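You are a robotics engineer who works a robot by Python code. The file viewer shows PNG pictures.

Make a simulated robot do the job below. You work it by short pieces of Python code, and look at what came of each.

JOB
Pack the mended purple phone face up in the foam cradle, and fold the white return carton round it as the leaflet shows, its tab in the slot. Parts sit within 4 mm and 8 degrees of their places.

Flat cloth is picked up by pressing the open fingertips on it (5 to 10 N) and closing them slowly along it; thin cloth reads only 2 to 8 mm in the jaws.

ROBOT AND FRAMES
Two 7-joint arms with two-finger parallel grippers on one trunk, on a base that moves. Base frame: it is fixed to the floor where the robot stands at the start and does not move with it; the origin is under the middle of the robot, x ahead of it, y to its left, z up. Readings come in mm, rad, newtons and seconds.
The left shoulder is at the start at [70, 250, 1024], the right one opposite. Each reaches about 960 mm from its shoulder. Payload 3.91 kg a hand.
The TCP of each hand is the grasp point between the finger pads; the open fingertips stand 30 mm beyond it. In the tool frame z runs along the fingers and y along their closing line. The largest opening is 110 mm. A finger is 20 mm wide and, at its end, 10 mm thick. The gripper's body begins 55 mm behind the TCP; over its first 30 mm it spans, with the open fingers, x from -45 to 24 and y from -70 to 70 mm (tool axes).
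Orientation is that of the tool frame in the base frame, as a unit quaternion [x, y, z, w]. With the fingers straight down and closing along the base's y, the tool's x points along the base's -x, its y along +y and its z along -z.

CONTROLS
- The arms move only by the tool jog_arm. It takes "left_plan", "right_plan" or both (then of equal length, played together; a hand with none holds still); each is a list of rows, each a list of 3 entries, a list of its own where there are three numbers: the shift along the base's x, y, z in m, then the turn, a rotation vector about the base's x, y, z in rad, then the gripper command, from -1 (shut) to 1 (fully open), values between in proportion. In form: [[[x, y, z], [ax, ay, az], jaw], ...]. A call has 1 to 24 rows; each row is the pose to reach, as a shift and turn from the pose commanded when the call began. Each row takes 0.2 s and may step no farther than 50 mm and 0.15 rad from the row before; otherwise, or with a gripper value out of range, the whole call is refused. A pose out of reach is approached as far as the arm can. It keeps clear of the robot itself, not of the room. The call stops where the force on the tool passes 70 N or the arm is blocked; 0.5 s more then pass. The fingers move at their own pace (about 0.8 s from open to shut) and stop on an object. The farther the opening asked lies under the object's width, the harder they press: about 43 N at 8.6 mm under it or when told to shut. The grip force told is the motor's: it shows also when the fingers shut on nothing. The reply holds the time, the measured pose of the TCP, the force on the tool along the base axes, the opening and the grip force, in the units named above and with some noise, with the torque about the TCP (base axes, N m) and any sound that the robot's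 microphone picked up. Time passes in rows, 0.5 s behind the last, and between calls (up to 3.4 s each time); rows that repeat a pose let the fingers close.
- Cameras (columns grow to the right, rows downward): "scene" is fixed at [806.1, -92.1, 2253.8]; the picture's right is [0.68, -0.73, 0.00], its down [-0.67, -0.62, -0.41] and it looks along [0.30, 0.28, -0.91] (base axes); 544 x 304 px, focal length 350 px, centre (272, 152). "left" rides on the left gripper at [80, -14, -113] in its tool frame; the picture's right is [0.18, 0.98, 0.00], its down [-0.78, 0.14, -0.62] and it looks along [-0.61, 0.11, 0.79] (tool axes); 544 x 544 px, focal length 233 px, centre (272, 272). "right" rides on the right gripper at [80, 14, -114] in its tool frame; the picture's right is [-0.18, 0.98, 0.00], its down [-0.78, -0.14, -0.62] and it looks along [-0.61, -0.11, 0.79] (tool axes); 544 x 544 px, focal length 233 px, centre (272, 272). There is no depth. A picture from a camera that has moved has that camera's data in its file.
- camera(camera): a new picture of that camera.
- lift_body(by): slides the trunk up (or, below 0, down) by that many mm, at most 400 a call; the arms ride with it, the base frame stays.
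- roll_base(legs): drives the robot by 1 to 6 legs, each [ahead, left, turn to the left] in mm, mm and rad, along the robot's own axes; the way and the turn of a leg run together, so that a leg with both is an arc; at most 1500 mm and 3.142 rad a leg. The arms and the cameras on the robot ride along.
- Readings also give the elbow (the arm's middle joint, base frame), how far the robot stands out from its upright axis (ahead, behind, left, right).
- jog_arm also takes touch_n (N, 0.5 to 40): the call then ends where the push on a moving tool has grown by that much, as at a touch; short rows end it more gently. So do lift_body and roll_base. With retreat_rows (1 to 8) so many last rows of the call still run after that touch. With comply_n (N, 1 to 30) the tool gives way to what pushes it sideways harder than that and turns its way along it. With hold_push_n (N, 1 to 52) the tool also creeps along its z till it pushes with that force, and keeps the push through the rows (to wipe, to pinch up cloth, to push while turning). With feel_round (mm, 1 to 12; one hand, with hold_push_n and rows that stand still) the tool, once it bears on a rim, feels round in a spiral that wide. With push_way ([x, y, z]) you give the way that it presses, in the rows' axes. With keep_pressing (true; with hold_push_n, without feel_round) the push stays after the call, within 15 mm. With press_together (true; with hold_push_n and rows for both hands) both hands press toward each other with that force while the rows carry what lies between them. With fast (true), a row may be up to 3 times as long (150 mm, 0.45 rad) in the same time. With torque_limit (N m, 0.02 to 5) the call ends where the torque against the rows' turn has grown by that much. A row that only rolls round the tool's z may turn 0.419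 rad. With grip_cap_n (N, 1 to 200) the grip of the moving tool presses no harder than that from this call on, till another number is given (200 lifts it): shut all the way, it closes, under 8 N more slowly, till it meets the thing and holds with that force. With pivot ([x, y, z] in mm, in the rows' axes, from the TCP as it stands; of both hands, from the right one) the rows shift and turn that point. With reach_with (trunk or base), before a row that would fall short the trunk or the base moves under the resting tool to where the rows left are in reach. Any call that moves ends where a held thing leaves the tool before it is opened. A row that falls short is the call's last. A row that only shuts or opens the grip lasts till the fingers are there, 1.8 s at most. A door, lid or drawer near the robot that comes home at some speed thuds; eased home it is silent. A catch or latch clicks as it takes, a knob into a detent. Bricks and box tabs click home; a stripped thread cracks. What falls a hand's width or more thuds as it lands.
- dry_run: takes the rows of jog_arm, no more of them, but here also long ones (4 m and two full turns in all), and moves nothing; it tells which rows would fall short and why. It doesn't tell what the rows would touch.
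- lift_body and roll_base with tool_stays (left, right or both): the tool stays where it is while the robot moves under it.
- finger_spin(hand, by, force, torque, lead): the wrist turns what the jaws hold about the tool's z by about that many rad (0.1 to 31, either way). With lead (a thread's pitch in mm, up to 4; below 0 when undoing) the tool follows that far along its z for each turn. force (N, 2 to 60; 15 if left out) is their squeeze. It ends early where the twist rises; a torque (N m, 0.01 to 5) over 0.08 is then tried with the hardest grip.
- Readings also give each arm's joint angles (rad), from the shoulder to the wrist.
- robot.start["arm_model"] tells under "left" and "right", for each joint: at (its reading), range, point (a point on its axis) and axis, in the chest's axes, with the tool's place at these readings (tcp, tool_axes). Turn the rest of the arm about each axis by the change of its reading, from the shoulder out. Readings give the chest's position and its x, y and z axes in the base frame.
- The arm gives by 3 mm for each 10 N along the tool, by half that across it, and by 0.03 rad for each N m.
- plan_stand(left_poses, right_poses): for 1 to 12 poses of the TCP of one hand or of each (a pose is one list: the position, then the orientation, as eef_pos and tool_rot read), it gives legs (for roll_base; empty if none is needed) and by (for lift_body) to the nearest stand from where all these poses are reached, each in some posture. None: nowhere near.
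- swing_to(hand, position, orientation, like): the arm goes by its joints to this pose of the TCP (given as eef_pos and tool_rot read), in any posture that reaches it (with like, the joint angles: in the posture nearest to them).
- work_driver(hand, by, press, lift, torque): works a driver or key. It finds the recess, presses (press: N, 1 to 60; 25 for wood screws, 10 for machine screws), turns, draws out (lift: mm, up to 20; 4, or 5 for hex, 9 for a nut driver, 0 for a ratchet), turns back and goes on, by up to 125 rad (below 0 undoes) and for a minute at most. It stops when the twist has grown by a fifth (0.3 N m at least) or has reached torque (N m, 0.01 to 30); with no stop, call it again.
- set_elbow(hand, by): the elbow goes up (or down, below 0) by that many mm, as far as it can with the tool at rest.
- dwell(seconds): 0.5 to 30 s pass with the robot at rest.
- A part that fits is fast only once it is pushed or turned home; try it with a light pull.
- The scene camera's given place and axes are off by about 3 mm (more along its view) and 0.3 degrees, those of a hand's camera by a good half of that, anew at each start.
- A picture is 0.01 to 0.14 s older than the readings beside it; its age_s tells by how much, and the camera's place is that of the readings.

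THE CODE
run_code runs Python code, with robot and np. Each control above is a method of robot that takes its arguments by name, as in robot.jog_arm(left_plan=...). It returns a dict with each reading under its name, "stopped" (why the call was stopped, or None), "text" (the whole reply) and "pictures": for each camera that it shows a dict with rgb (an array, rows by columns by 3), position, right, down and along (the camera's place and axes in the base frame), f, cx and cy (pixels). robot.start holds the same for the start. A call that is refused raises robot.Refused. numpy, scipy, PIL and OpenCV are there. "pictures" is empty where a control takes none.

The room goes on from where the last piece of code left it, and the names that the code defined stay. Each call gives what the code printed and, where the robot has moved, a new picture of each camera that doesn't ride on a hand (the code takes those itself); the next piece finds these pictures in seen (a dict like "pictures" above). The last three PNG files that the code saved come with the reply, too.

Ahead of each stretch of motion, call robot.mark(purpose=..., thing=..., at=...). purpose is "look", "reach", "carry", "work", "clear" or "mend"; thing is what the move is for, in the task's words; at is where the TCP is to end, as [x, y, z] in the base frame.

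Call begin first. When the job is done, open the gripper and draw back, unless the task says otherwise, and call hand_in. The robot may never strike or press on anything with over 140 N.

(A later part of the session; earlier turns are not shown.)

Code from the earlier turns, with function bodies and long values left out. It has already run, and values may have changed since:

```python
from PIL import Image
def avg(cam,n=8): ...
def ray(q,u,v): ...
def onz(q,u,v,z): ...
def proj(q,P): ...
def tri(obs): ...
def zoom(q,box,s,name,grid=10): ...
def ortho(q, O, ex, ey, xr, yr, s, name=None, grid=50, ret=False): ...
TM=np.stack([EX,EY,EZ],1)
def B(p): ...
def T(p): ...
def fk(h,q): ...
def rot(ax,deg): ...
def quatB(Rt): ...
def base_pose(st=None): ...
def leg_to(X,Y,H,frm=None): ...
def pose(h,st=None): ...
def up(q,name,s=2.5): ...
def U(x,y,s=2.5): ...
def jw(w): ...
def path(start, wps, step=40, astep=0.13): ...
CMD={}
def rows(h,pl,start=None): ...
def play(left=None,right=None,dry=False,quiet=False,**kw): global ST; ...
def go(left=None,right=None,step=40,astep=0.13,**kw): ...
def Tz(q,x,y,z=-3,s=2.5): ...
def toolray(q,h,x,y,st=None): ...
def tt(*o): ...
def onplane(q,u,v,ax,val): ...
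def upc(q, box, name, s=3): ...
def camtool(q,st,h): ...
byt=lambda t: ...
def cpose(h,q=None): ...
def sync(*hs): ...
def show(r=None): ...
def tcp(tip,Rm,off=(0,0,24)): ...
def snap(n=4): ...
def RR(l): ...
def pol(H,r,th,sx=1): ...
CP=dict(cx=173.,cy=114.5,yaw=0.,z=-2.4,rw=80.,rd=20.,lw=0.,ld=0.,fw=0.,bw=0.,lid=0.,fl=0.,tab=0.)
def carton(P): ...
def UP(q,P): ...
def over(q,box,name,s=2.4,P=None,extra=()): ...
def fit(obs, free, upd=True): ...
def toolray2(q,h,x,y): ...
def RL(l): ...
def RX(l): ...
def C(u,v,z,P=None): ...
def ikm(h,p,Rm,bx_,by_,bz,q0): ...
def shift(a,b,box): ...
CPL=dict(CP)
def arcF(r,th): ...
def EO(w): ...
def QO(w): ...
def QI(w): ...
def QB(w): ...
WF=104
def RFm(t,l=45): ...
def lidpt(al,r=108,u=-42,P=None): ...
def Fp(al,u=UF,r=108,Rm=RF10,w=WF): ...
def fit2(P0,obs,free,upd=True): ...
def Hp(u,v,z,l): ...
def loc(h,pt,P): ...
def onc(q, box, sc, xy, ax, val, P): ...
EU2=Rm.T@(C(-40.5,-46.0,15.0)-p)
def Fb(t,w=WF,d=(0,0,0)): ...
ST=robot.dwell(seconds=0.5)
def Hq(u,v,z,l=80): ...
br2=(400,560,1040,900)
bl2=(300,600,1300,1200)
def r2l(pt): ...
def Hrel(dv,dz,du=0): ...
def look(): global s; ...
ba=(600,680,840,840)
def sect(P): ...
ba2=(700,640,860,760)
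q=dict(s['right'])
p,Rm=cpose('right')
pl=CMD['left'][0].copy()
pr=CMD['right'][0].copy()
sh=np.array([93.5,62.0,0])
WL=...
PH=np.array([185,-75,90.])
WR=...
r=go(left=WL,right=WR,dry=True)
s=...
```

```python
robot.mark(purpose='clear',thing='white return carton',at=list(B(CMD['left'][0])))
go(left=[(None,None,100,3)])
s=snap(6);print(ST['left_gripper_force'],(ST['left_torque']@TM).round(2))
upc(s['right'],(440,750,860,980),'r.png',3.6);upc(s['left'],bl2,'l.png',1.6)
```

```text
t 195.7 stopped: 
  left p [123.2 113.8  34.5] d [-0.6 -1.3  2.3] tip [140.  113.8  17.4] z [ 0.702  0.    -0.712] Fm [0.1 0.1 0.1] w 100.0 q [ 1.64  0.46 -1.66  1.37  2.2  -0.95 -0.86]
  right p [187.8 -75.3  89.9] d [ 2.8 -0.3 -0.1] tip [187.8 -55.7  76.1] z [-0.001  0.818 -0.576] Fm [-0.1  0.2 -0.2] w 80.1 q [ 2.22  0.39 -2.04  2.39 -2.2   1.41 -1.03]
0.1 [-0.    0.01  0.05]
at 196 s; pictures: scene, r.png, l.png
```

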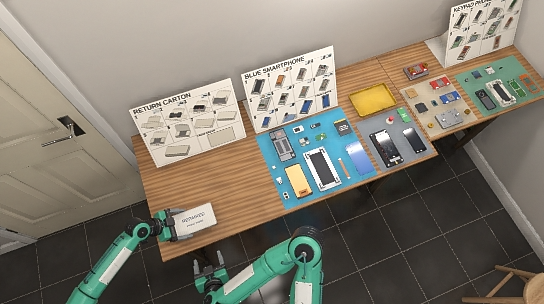

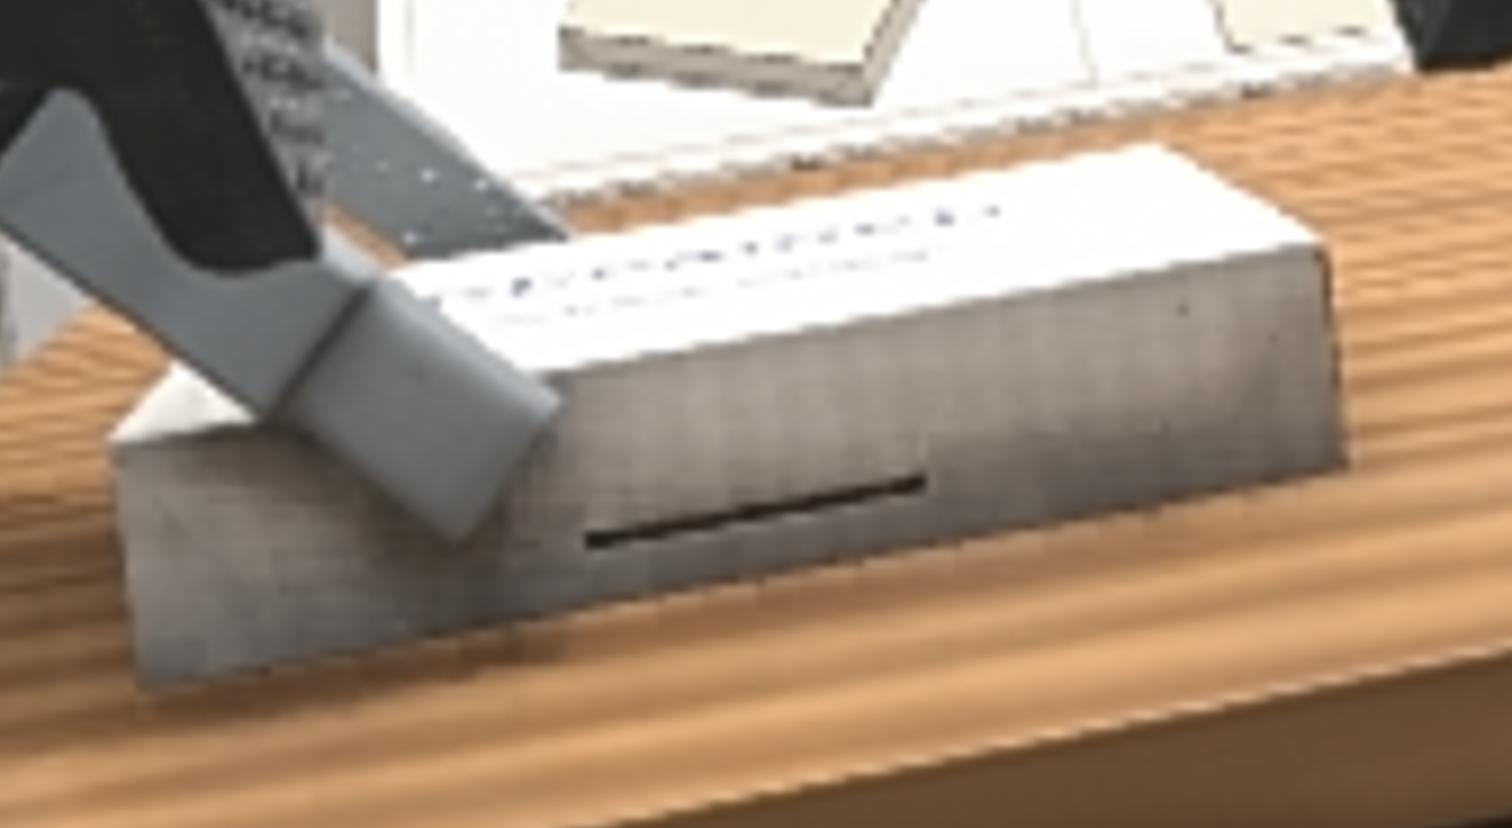

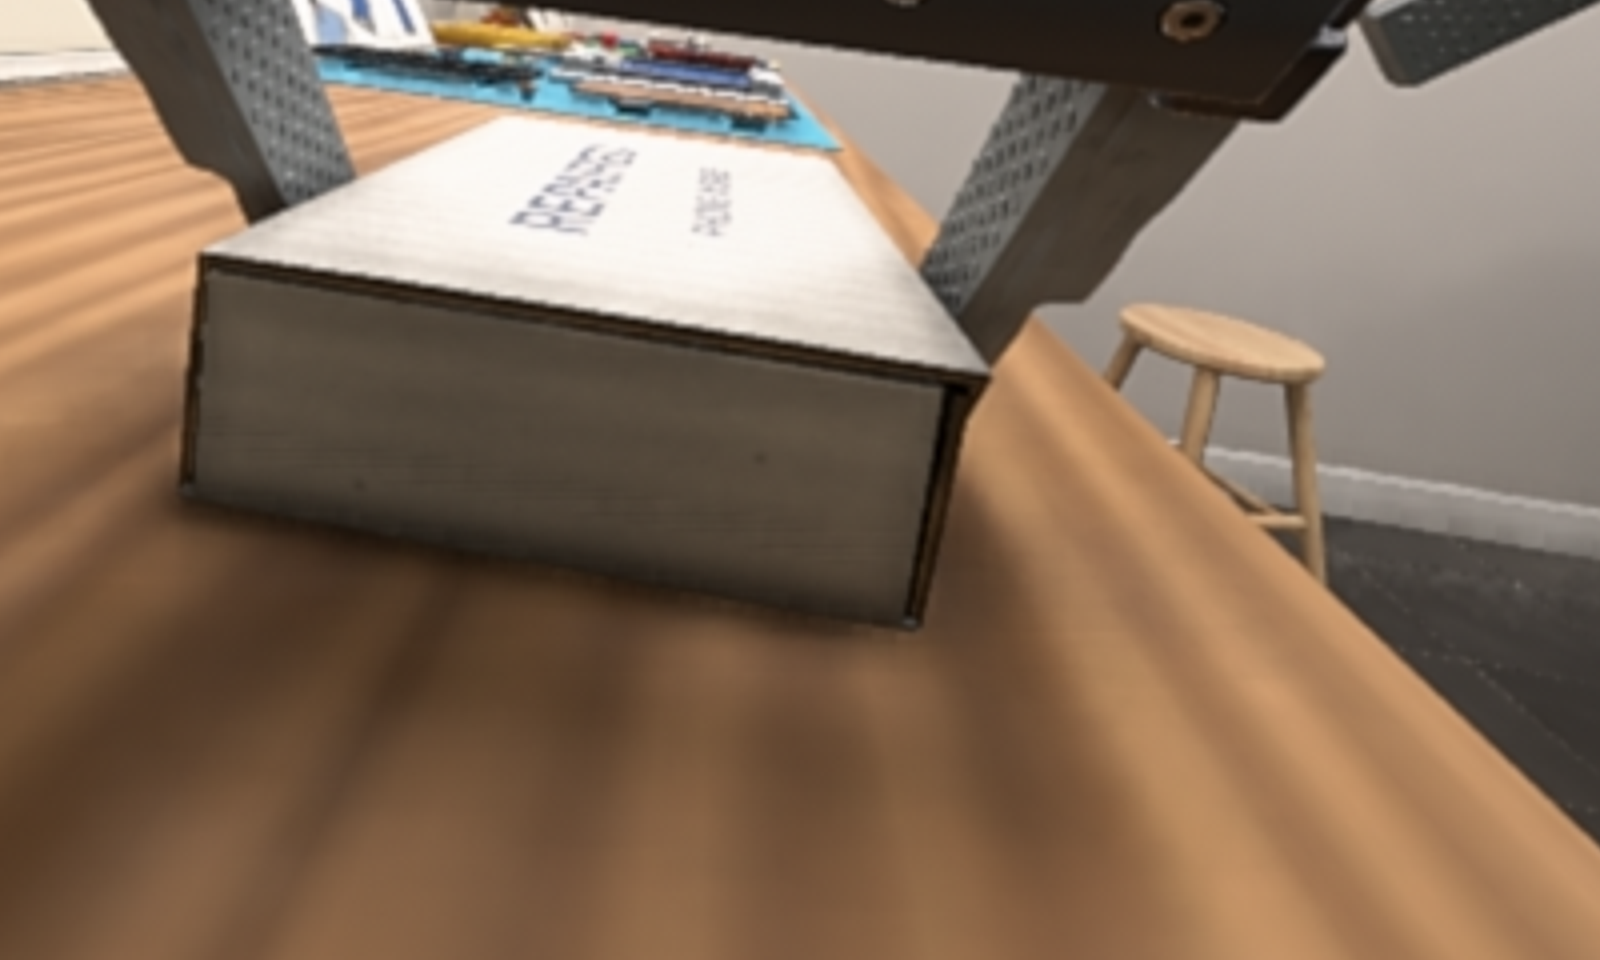

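```python
pl=CMD['left'][0].copy()
WL=[(pl+[-3,0,4],None,110,1),(pl+[-18,0,24],None,110,1),(pl+[-80,-15,95],None,110,3),(pl+[-90,-20,105],None,110,1)]
robot.mark(purpose='clear',thing='white return carton',at=list(B(WL[-1][0])))
go(left=WL)
s=snap(6);sc=avg('scene')
upc(s['right'],(440,750,860,980),'r.png',3.6);up(s['left'],'l.png',2)
Image.fromarray(sc['rgb']).resize((544*3,304*3),Image.BICUBIC).save('s.png')
```

```text
t 197.4 stopped: 
  left p [ 34.2  92.8 138.4] d [ 0.5 -2.3  1.3] tip [ 51.1  92.8 121.4] z [ 0.704  0.001 -0.71 ] F [0.4 0.8 0.4] w 110.1 q [ 1.78  0.65 -1.59  1.47  2.28 -1.13 -0.85]
  right p [187.5 -75.2  89.9] d [ 2.5 -0.2 -0.1] tip [187.4 -55.6  76.1] z [-0.001  0.818 -0.576] F [-0.4  0.3  0.4] w 80.1 q [ 2.22  0.39 -2.04  2.39 -2.2   1.41 -1.03]
at 197 s; pictures: scene, r.png, l.png, s.png
```

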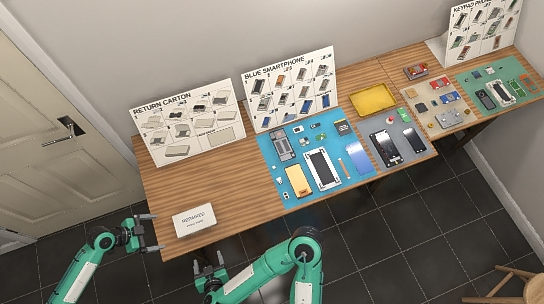

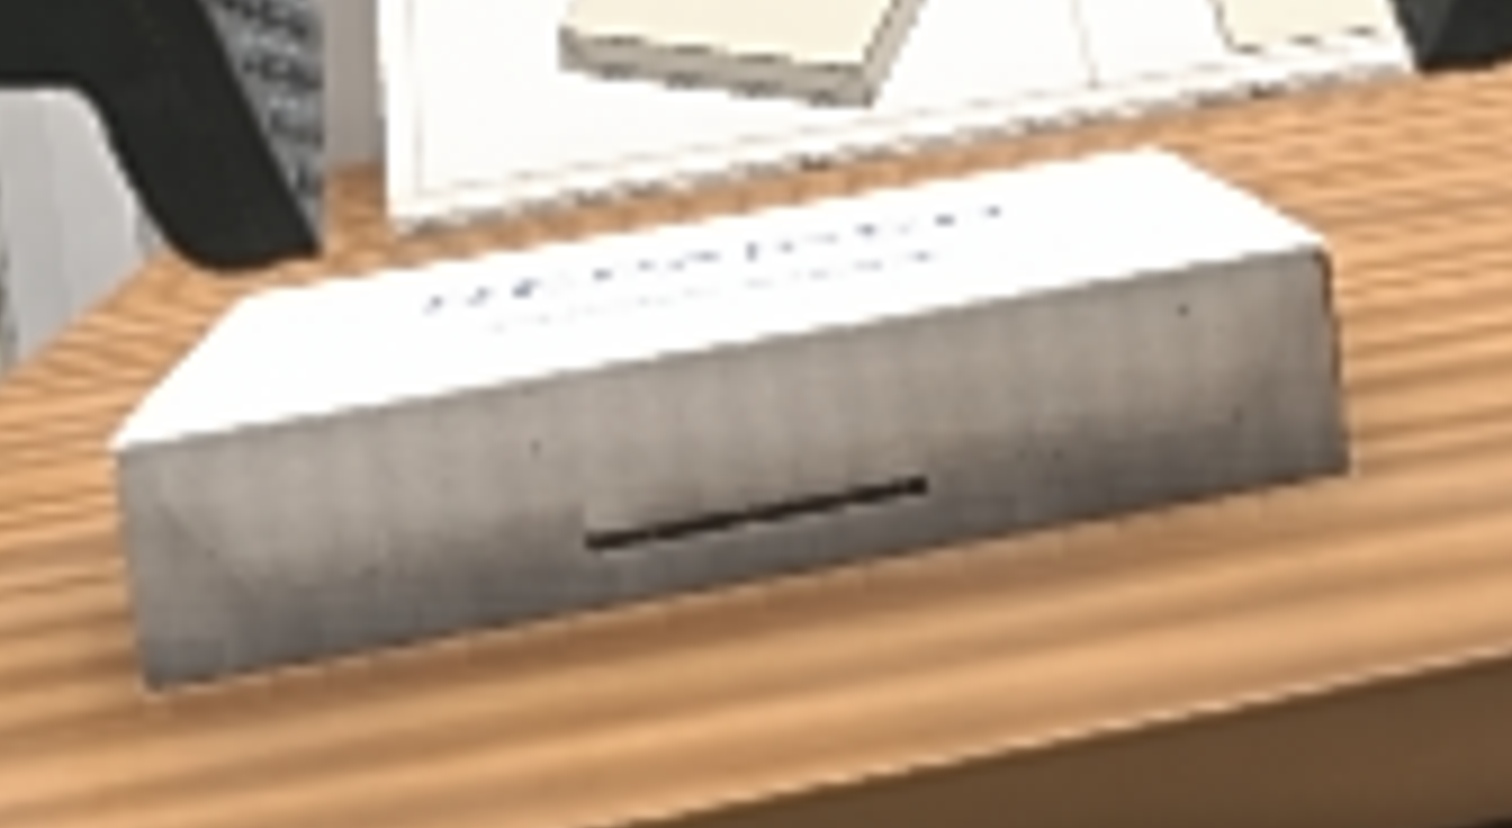

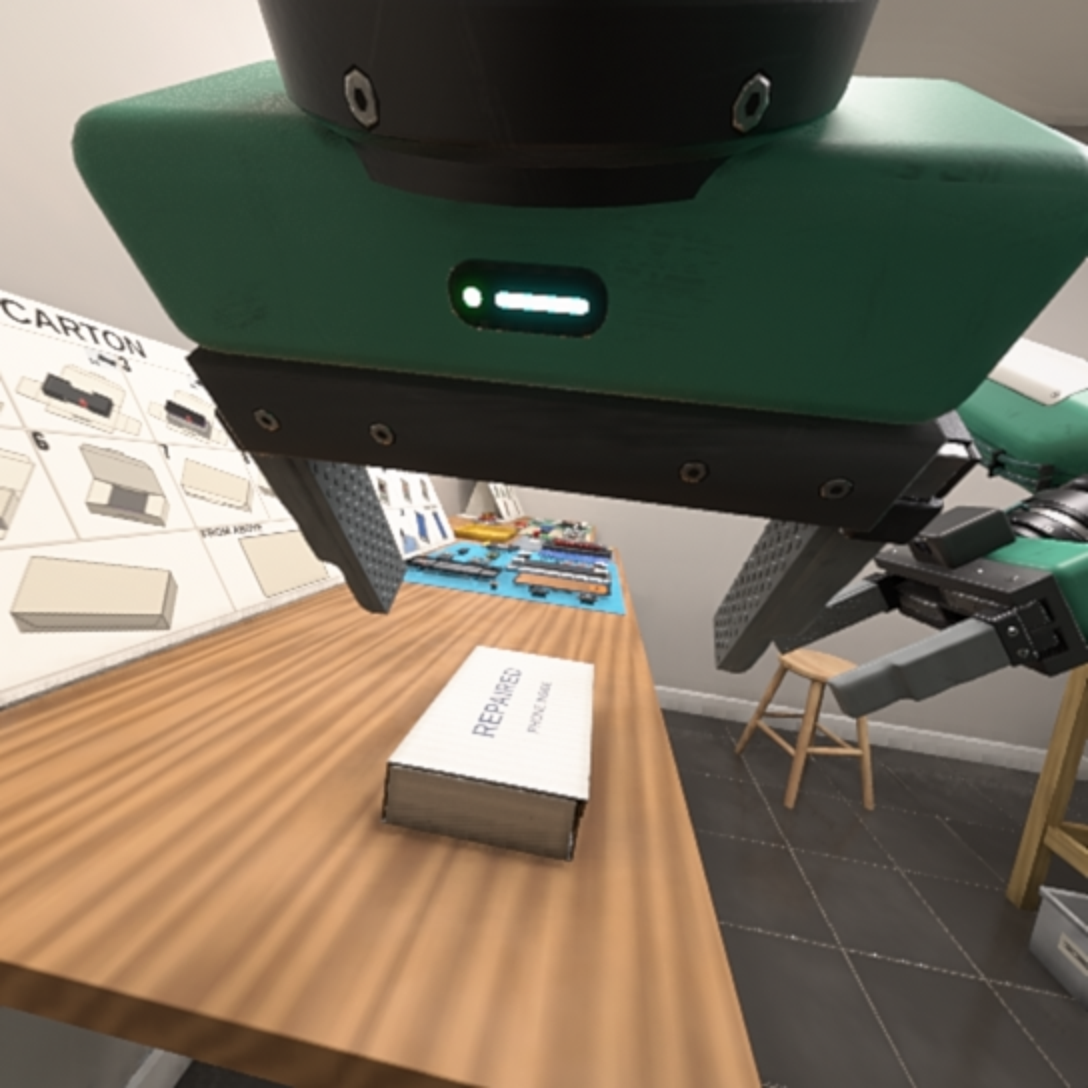

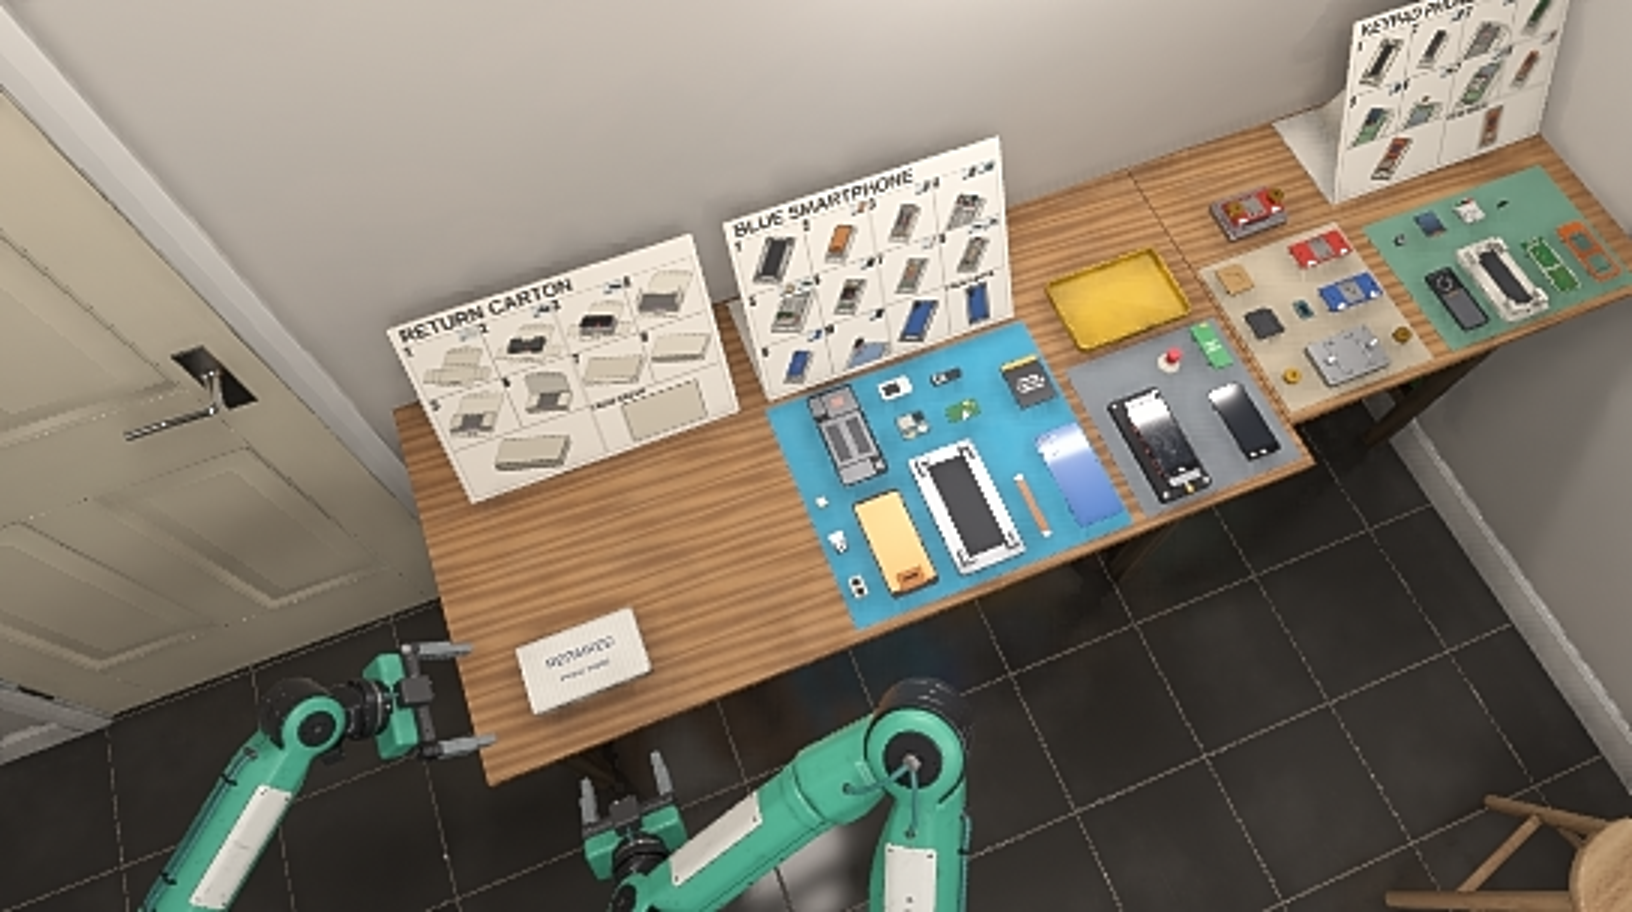

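```python
s=snap(8)
PF=dict(CPL,cx=174,cy=114,lid=90,fl=90,fw=90,tab=90)
bf=(440,780,800,1100)
fit2(PF,[(s['left'],(0,0,1360,1360),0.8,dict(bLB=(383,821),bLF=(572,860),bwL=(387,763),lidL=(587,799),lidR=(594,663),bwR=(478,646)))],['cx','cy','z','yaw','lid'])
over(s['left'],bf,'l.png',4,PF)
a=robot.start['pictures']['scene']['rgb'];b=avg('scene')['rgb']
Image.fromarray(np.vstack([a,b])).resize((544*2,608*2),Image.BICUBIC).save('s.png')
upc(s['left'],(0,340,460,820),'a.png',3)
```

```text
{'cx': 173.5, 'cy': 114.9, 'z': -6.1, 'yaw': 0.2, 'lid': 89.3} rms px 0.32
at 197 s; pictures: l.png, s.png, a.png
```

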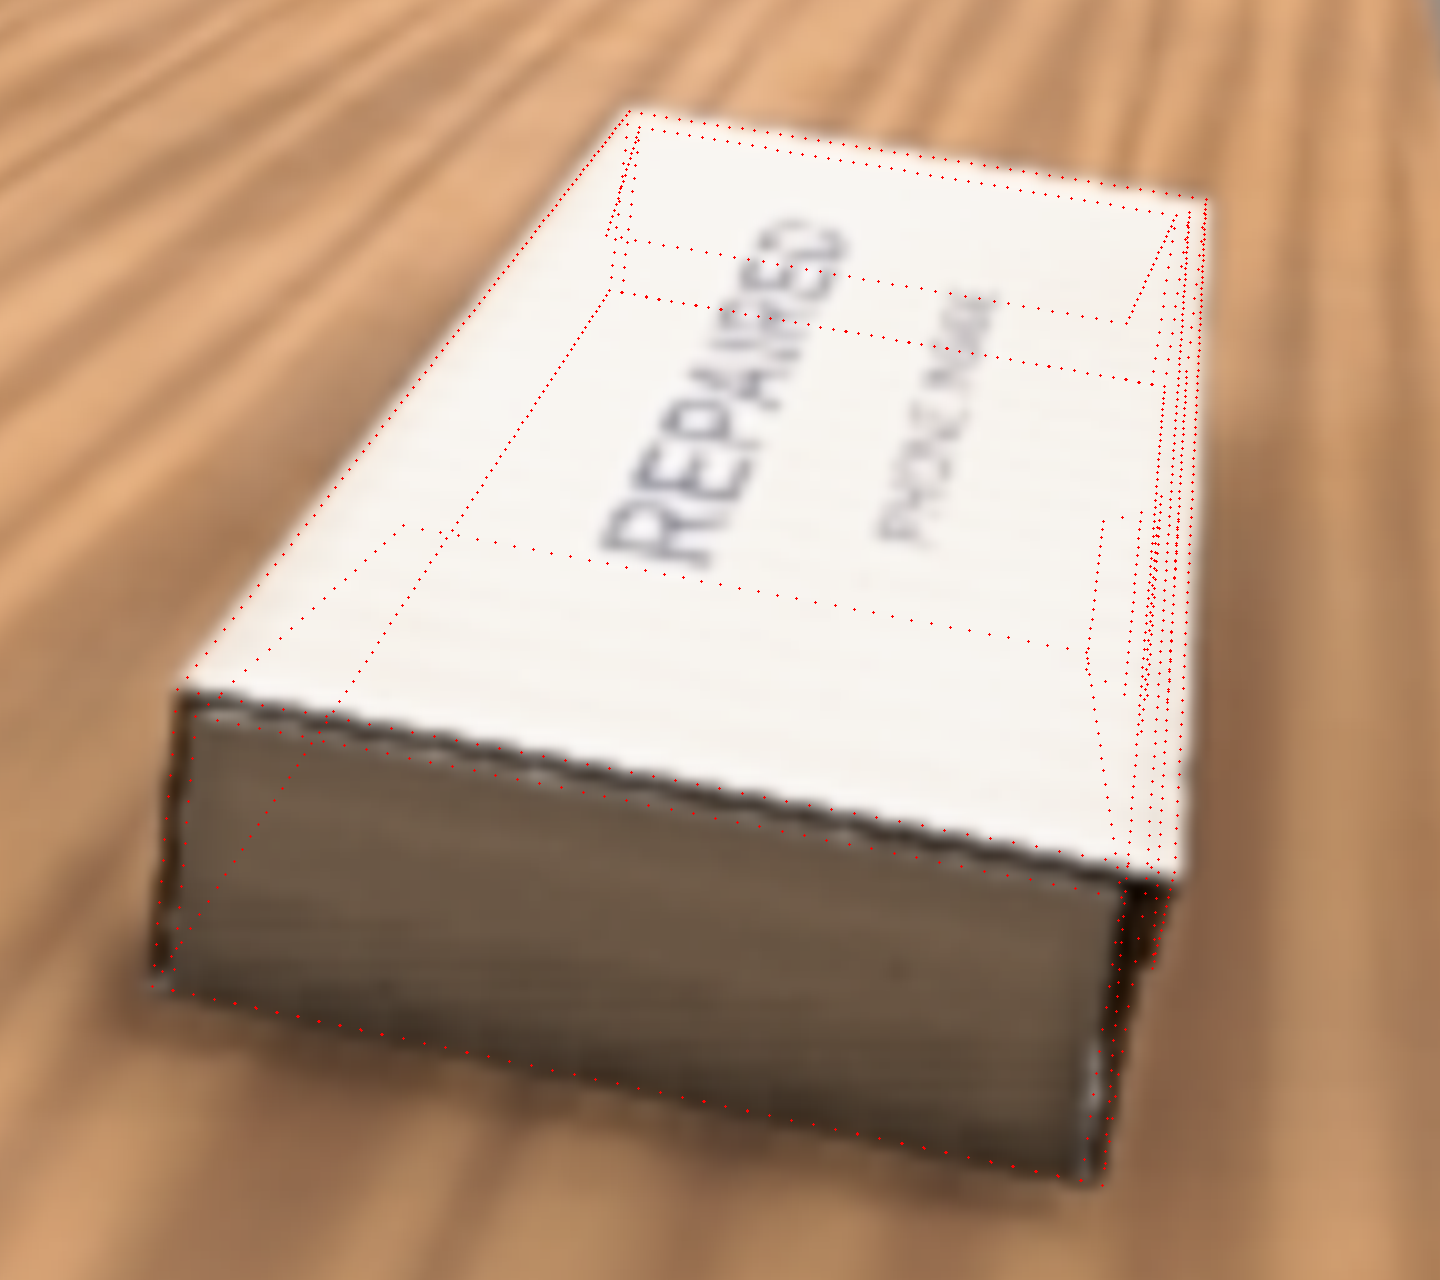

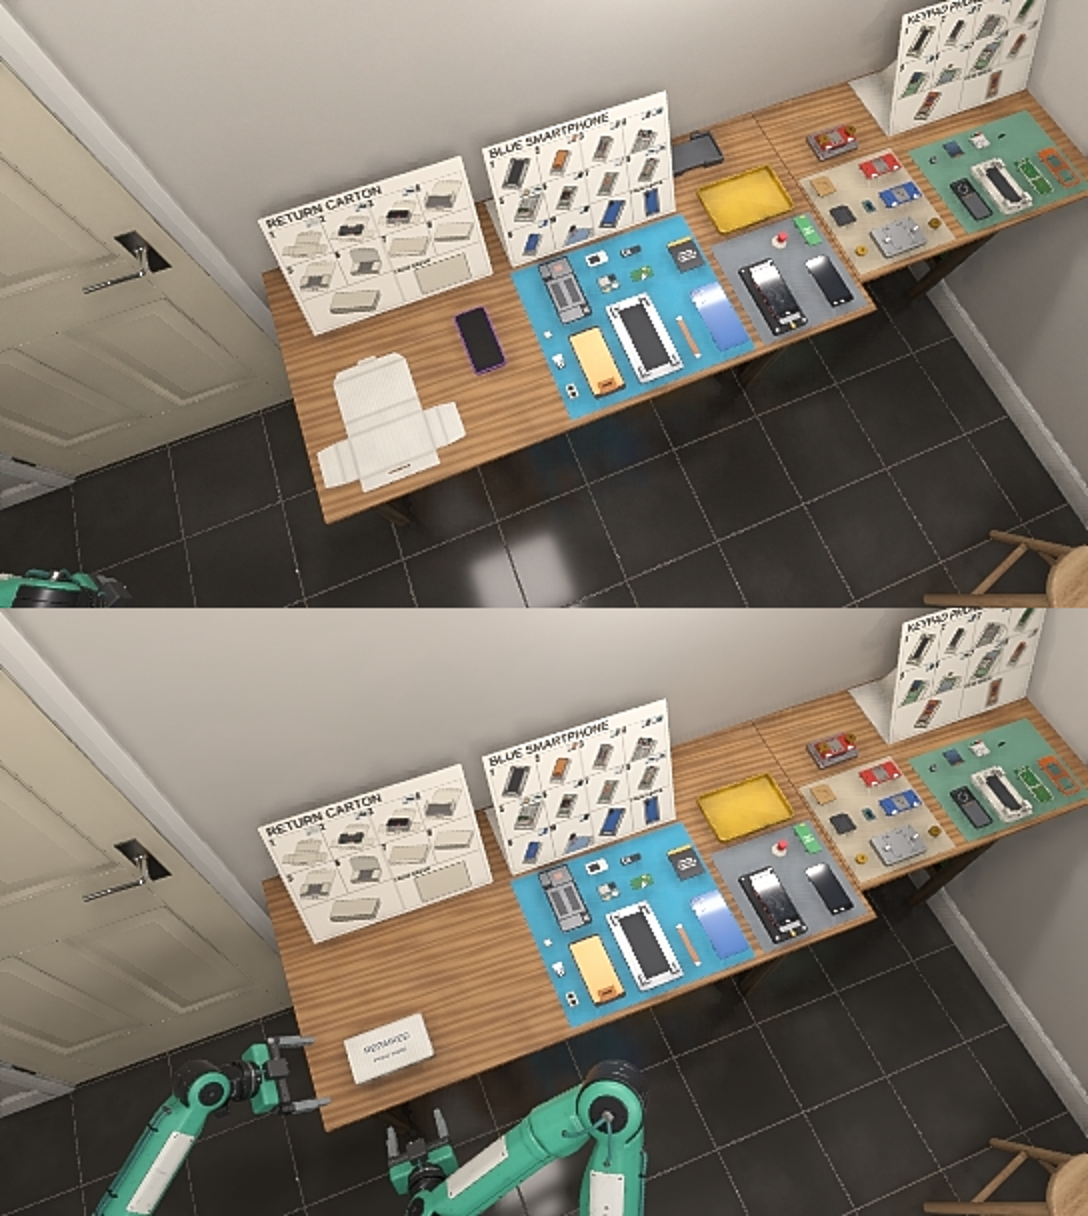

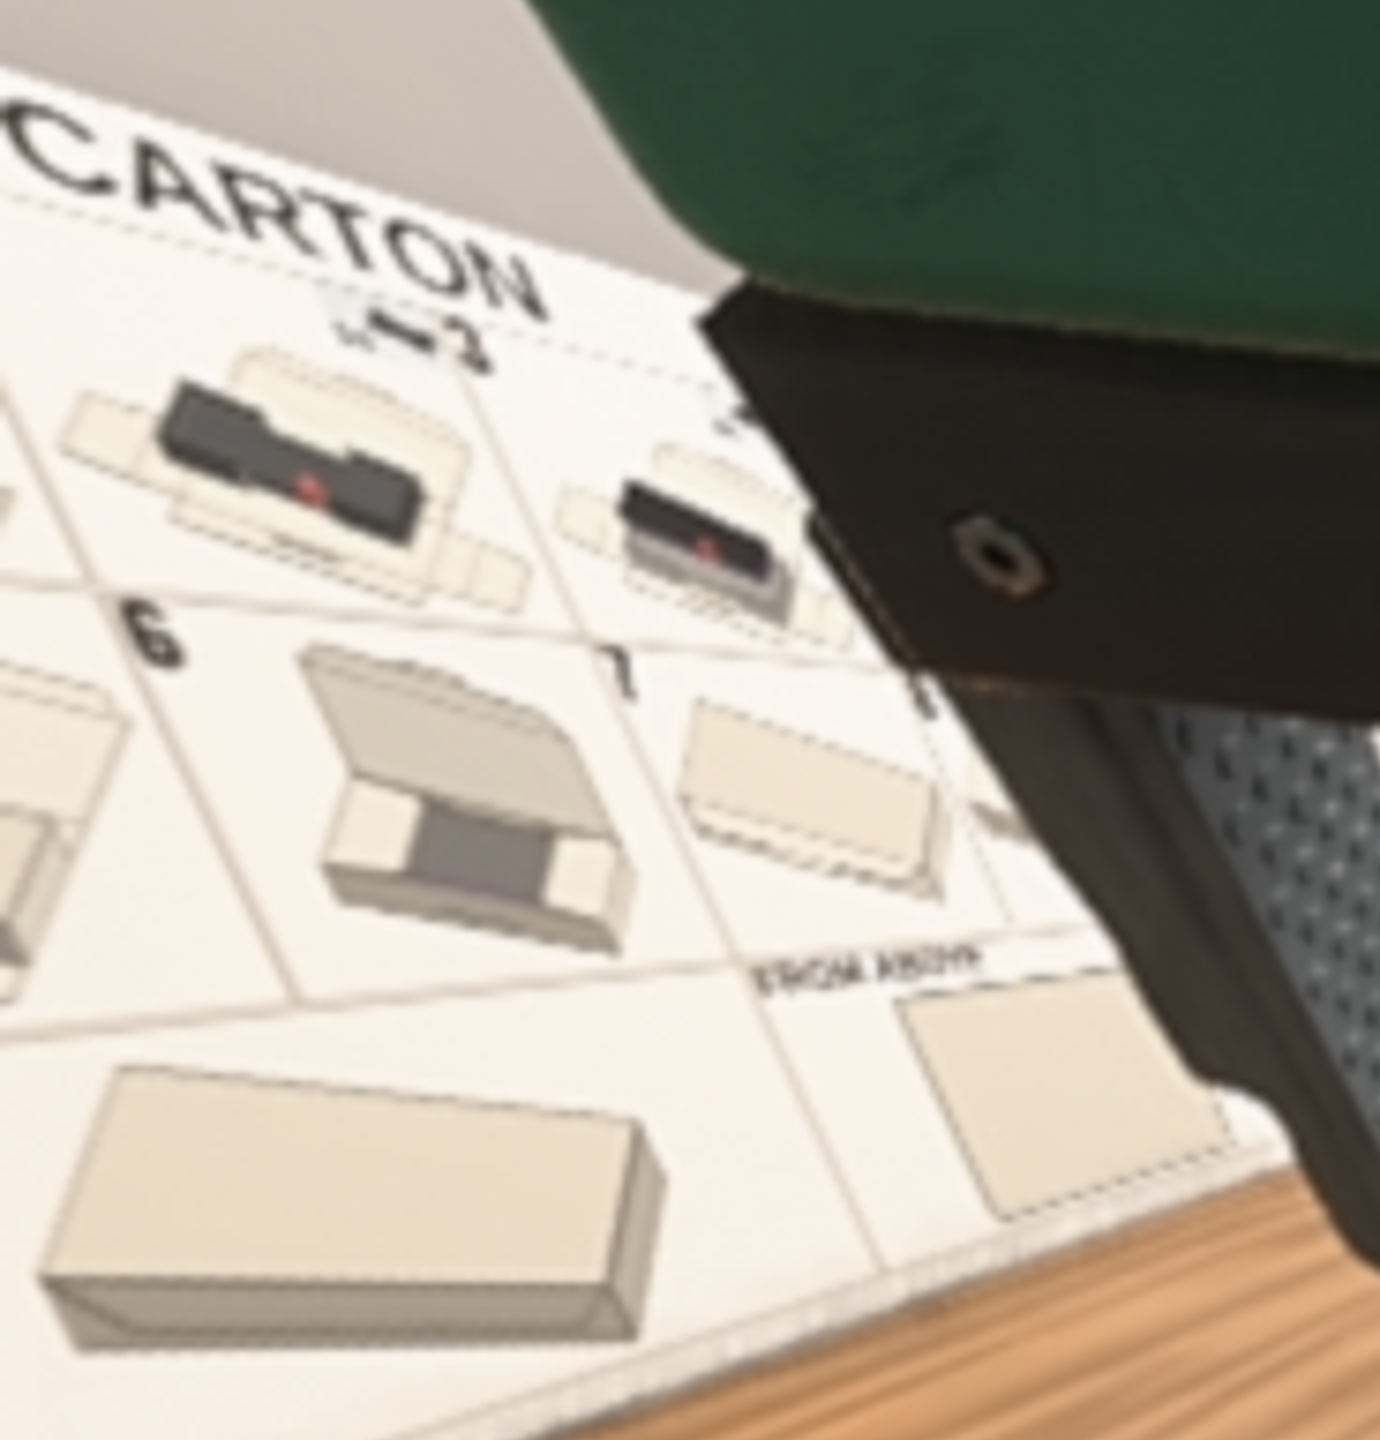

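Request:
hand_in()

```text
Handed in.
```

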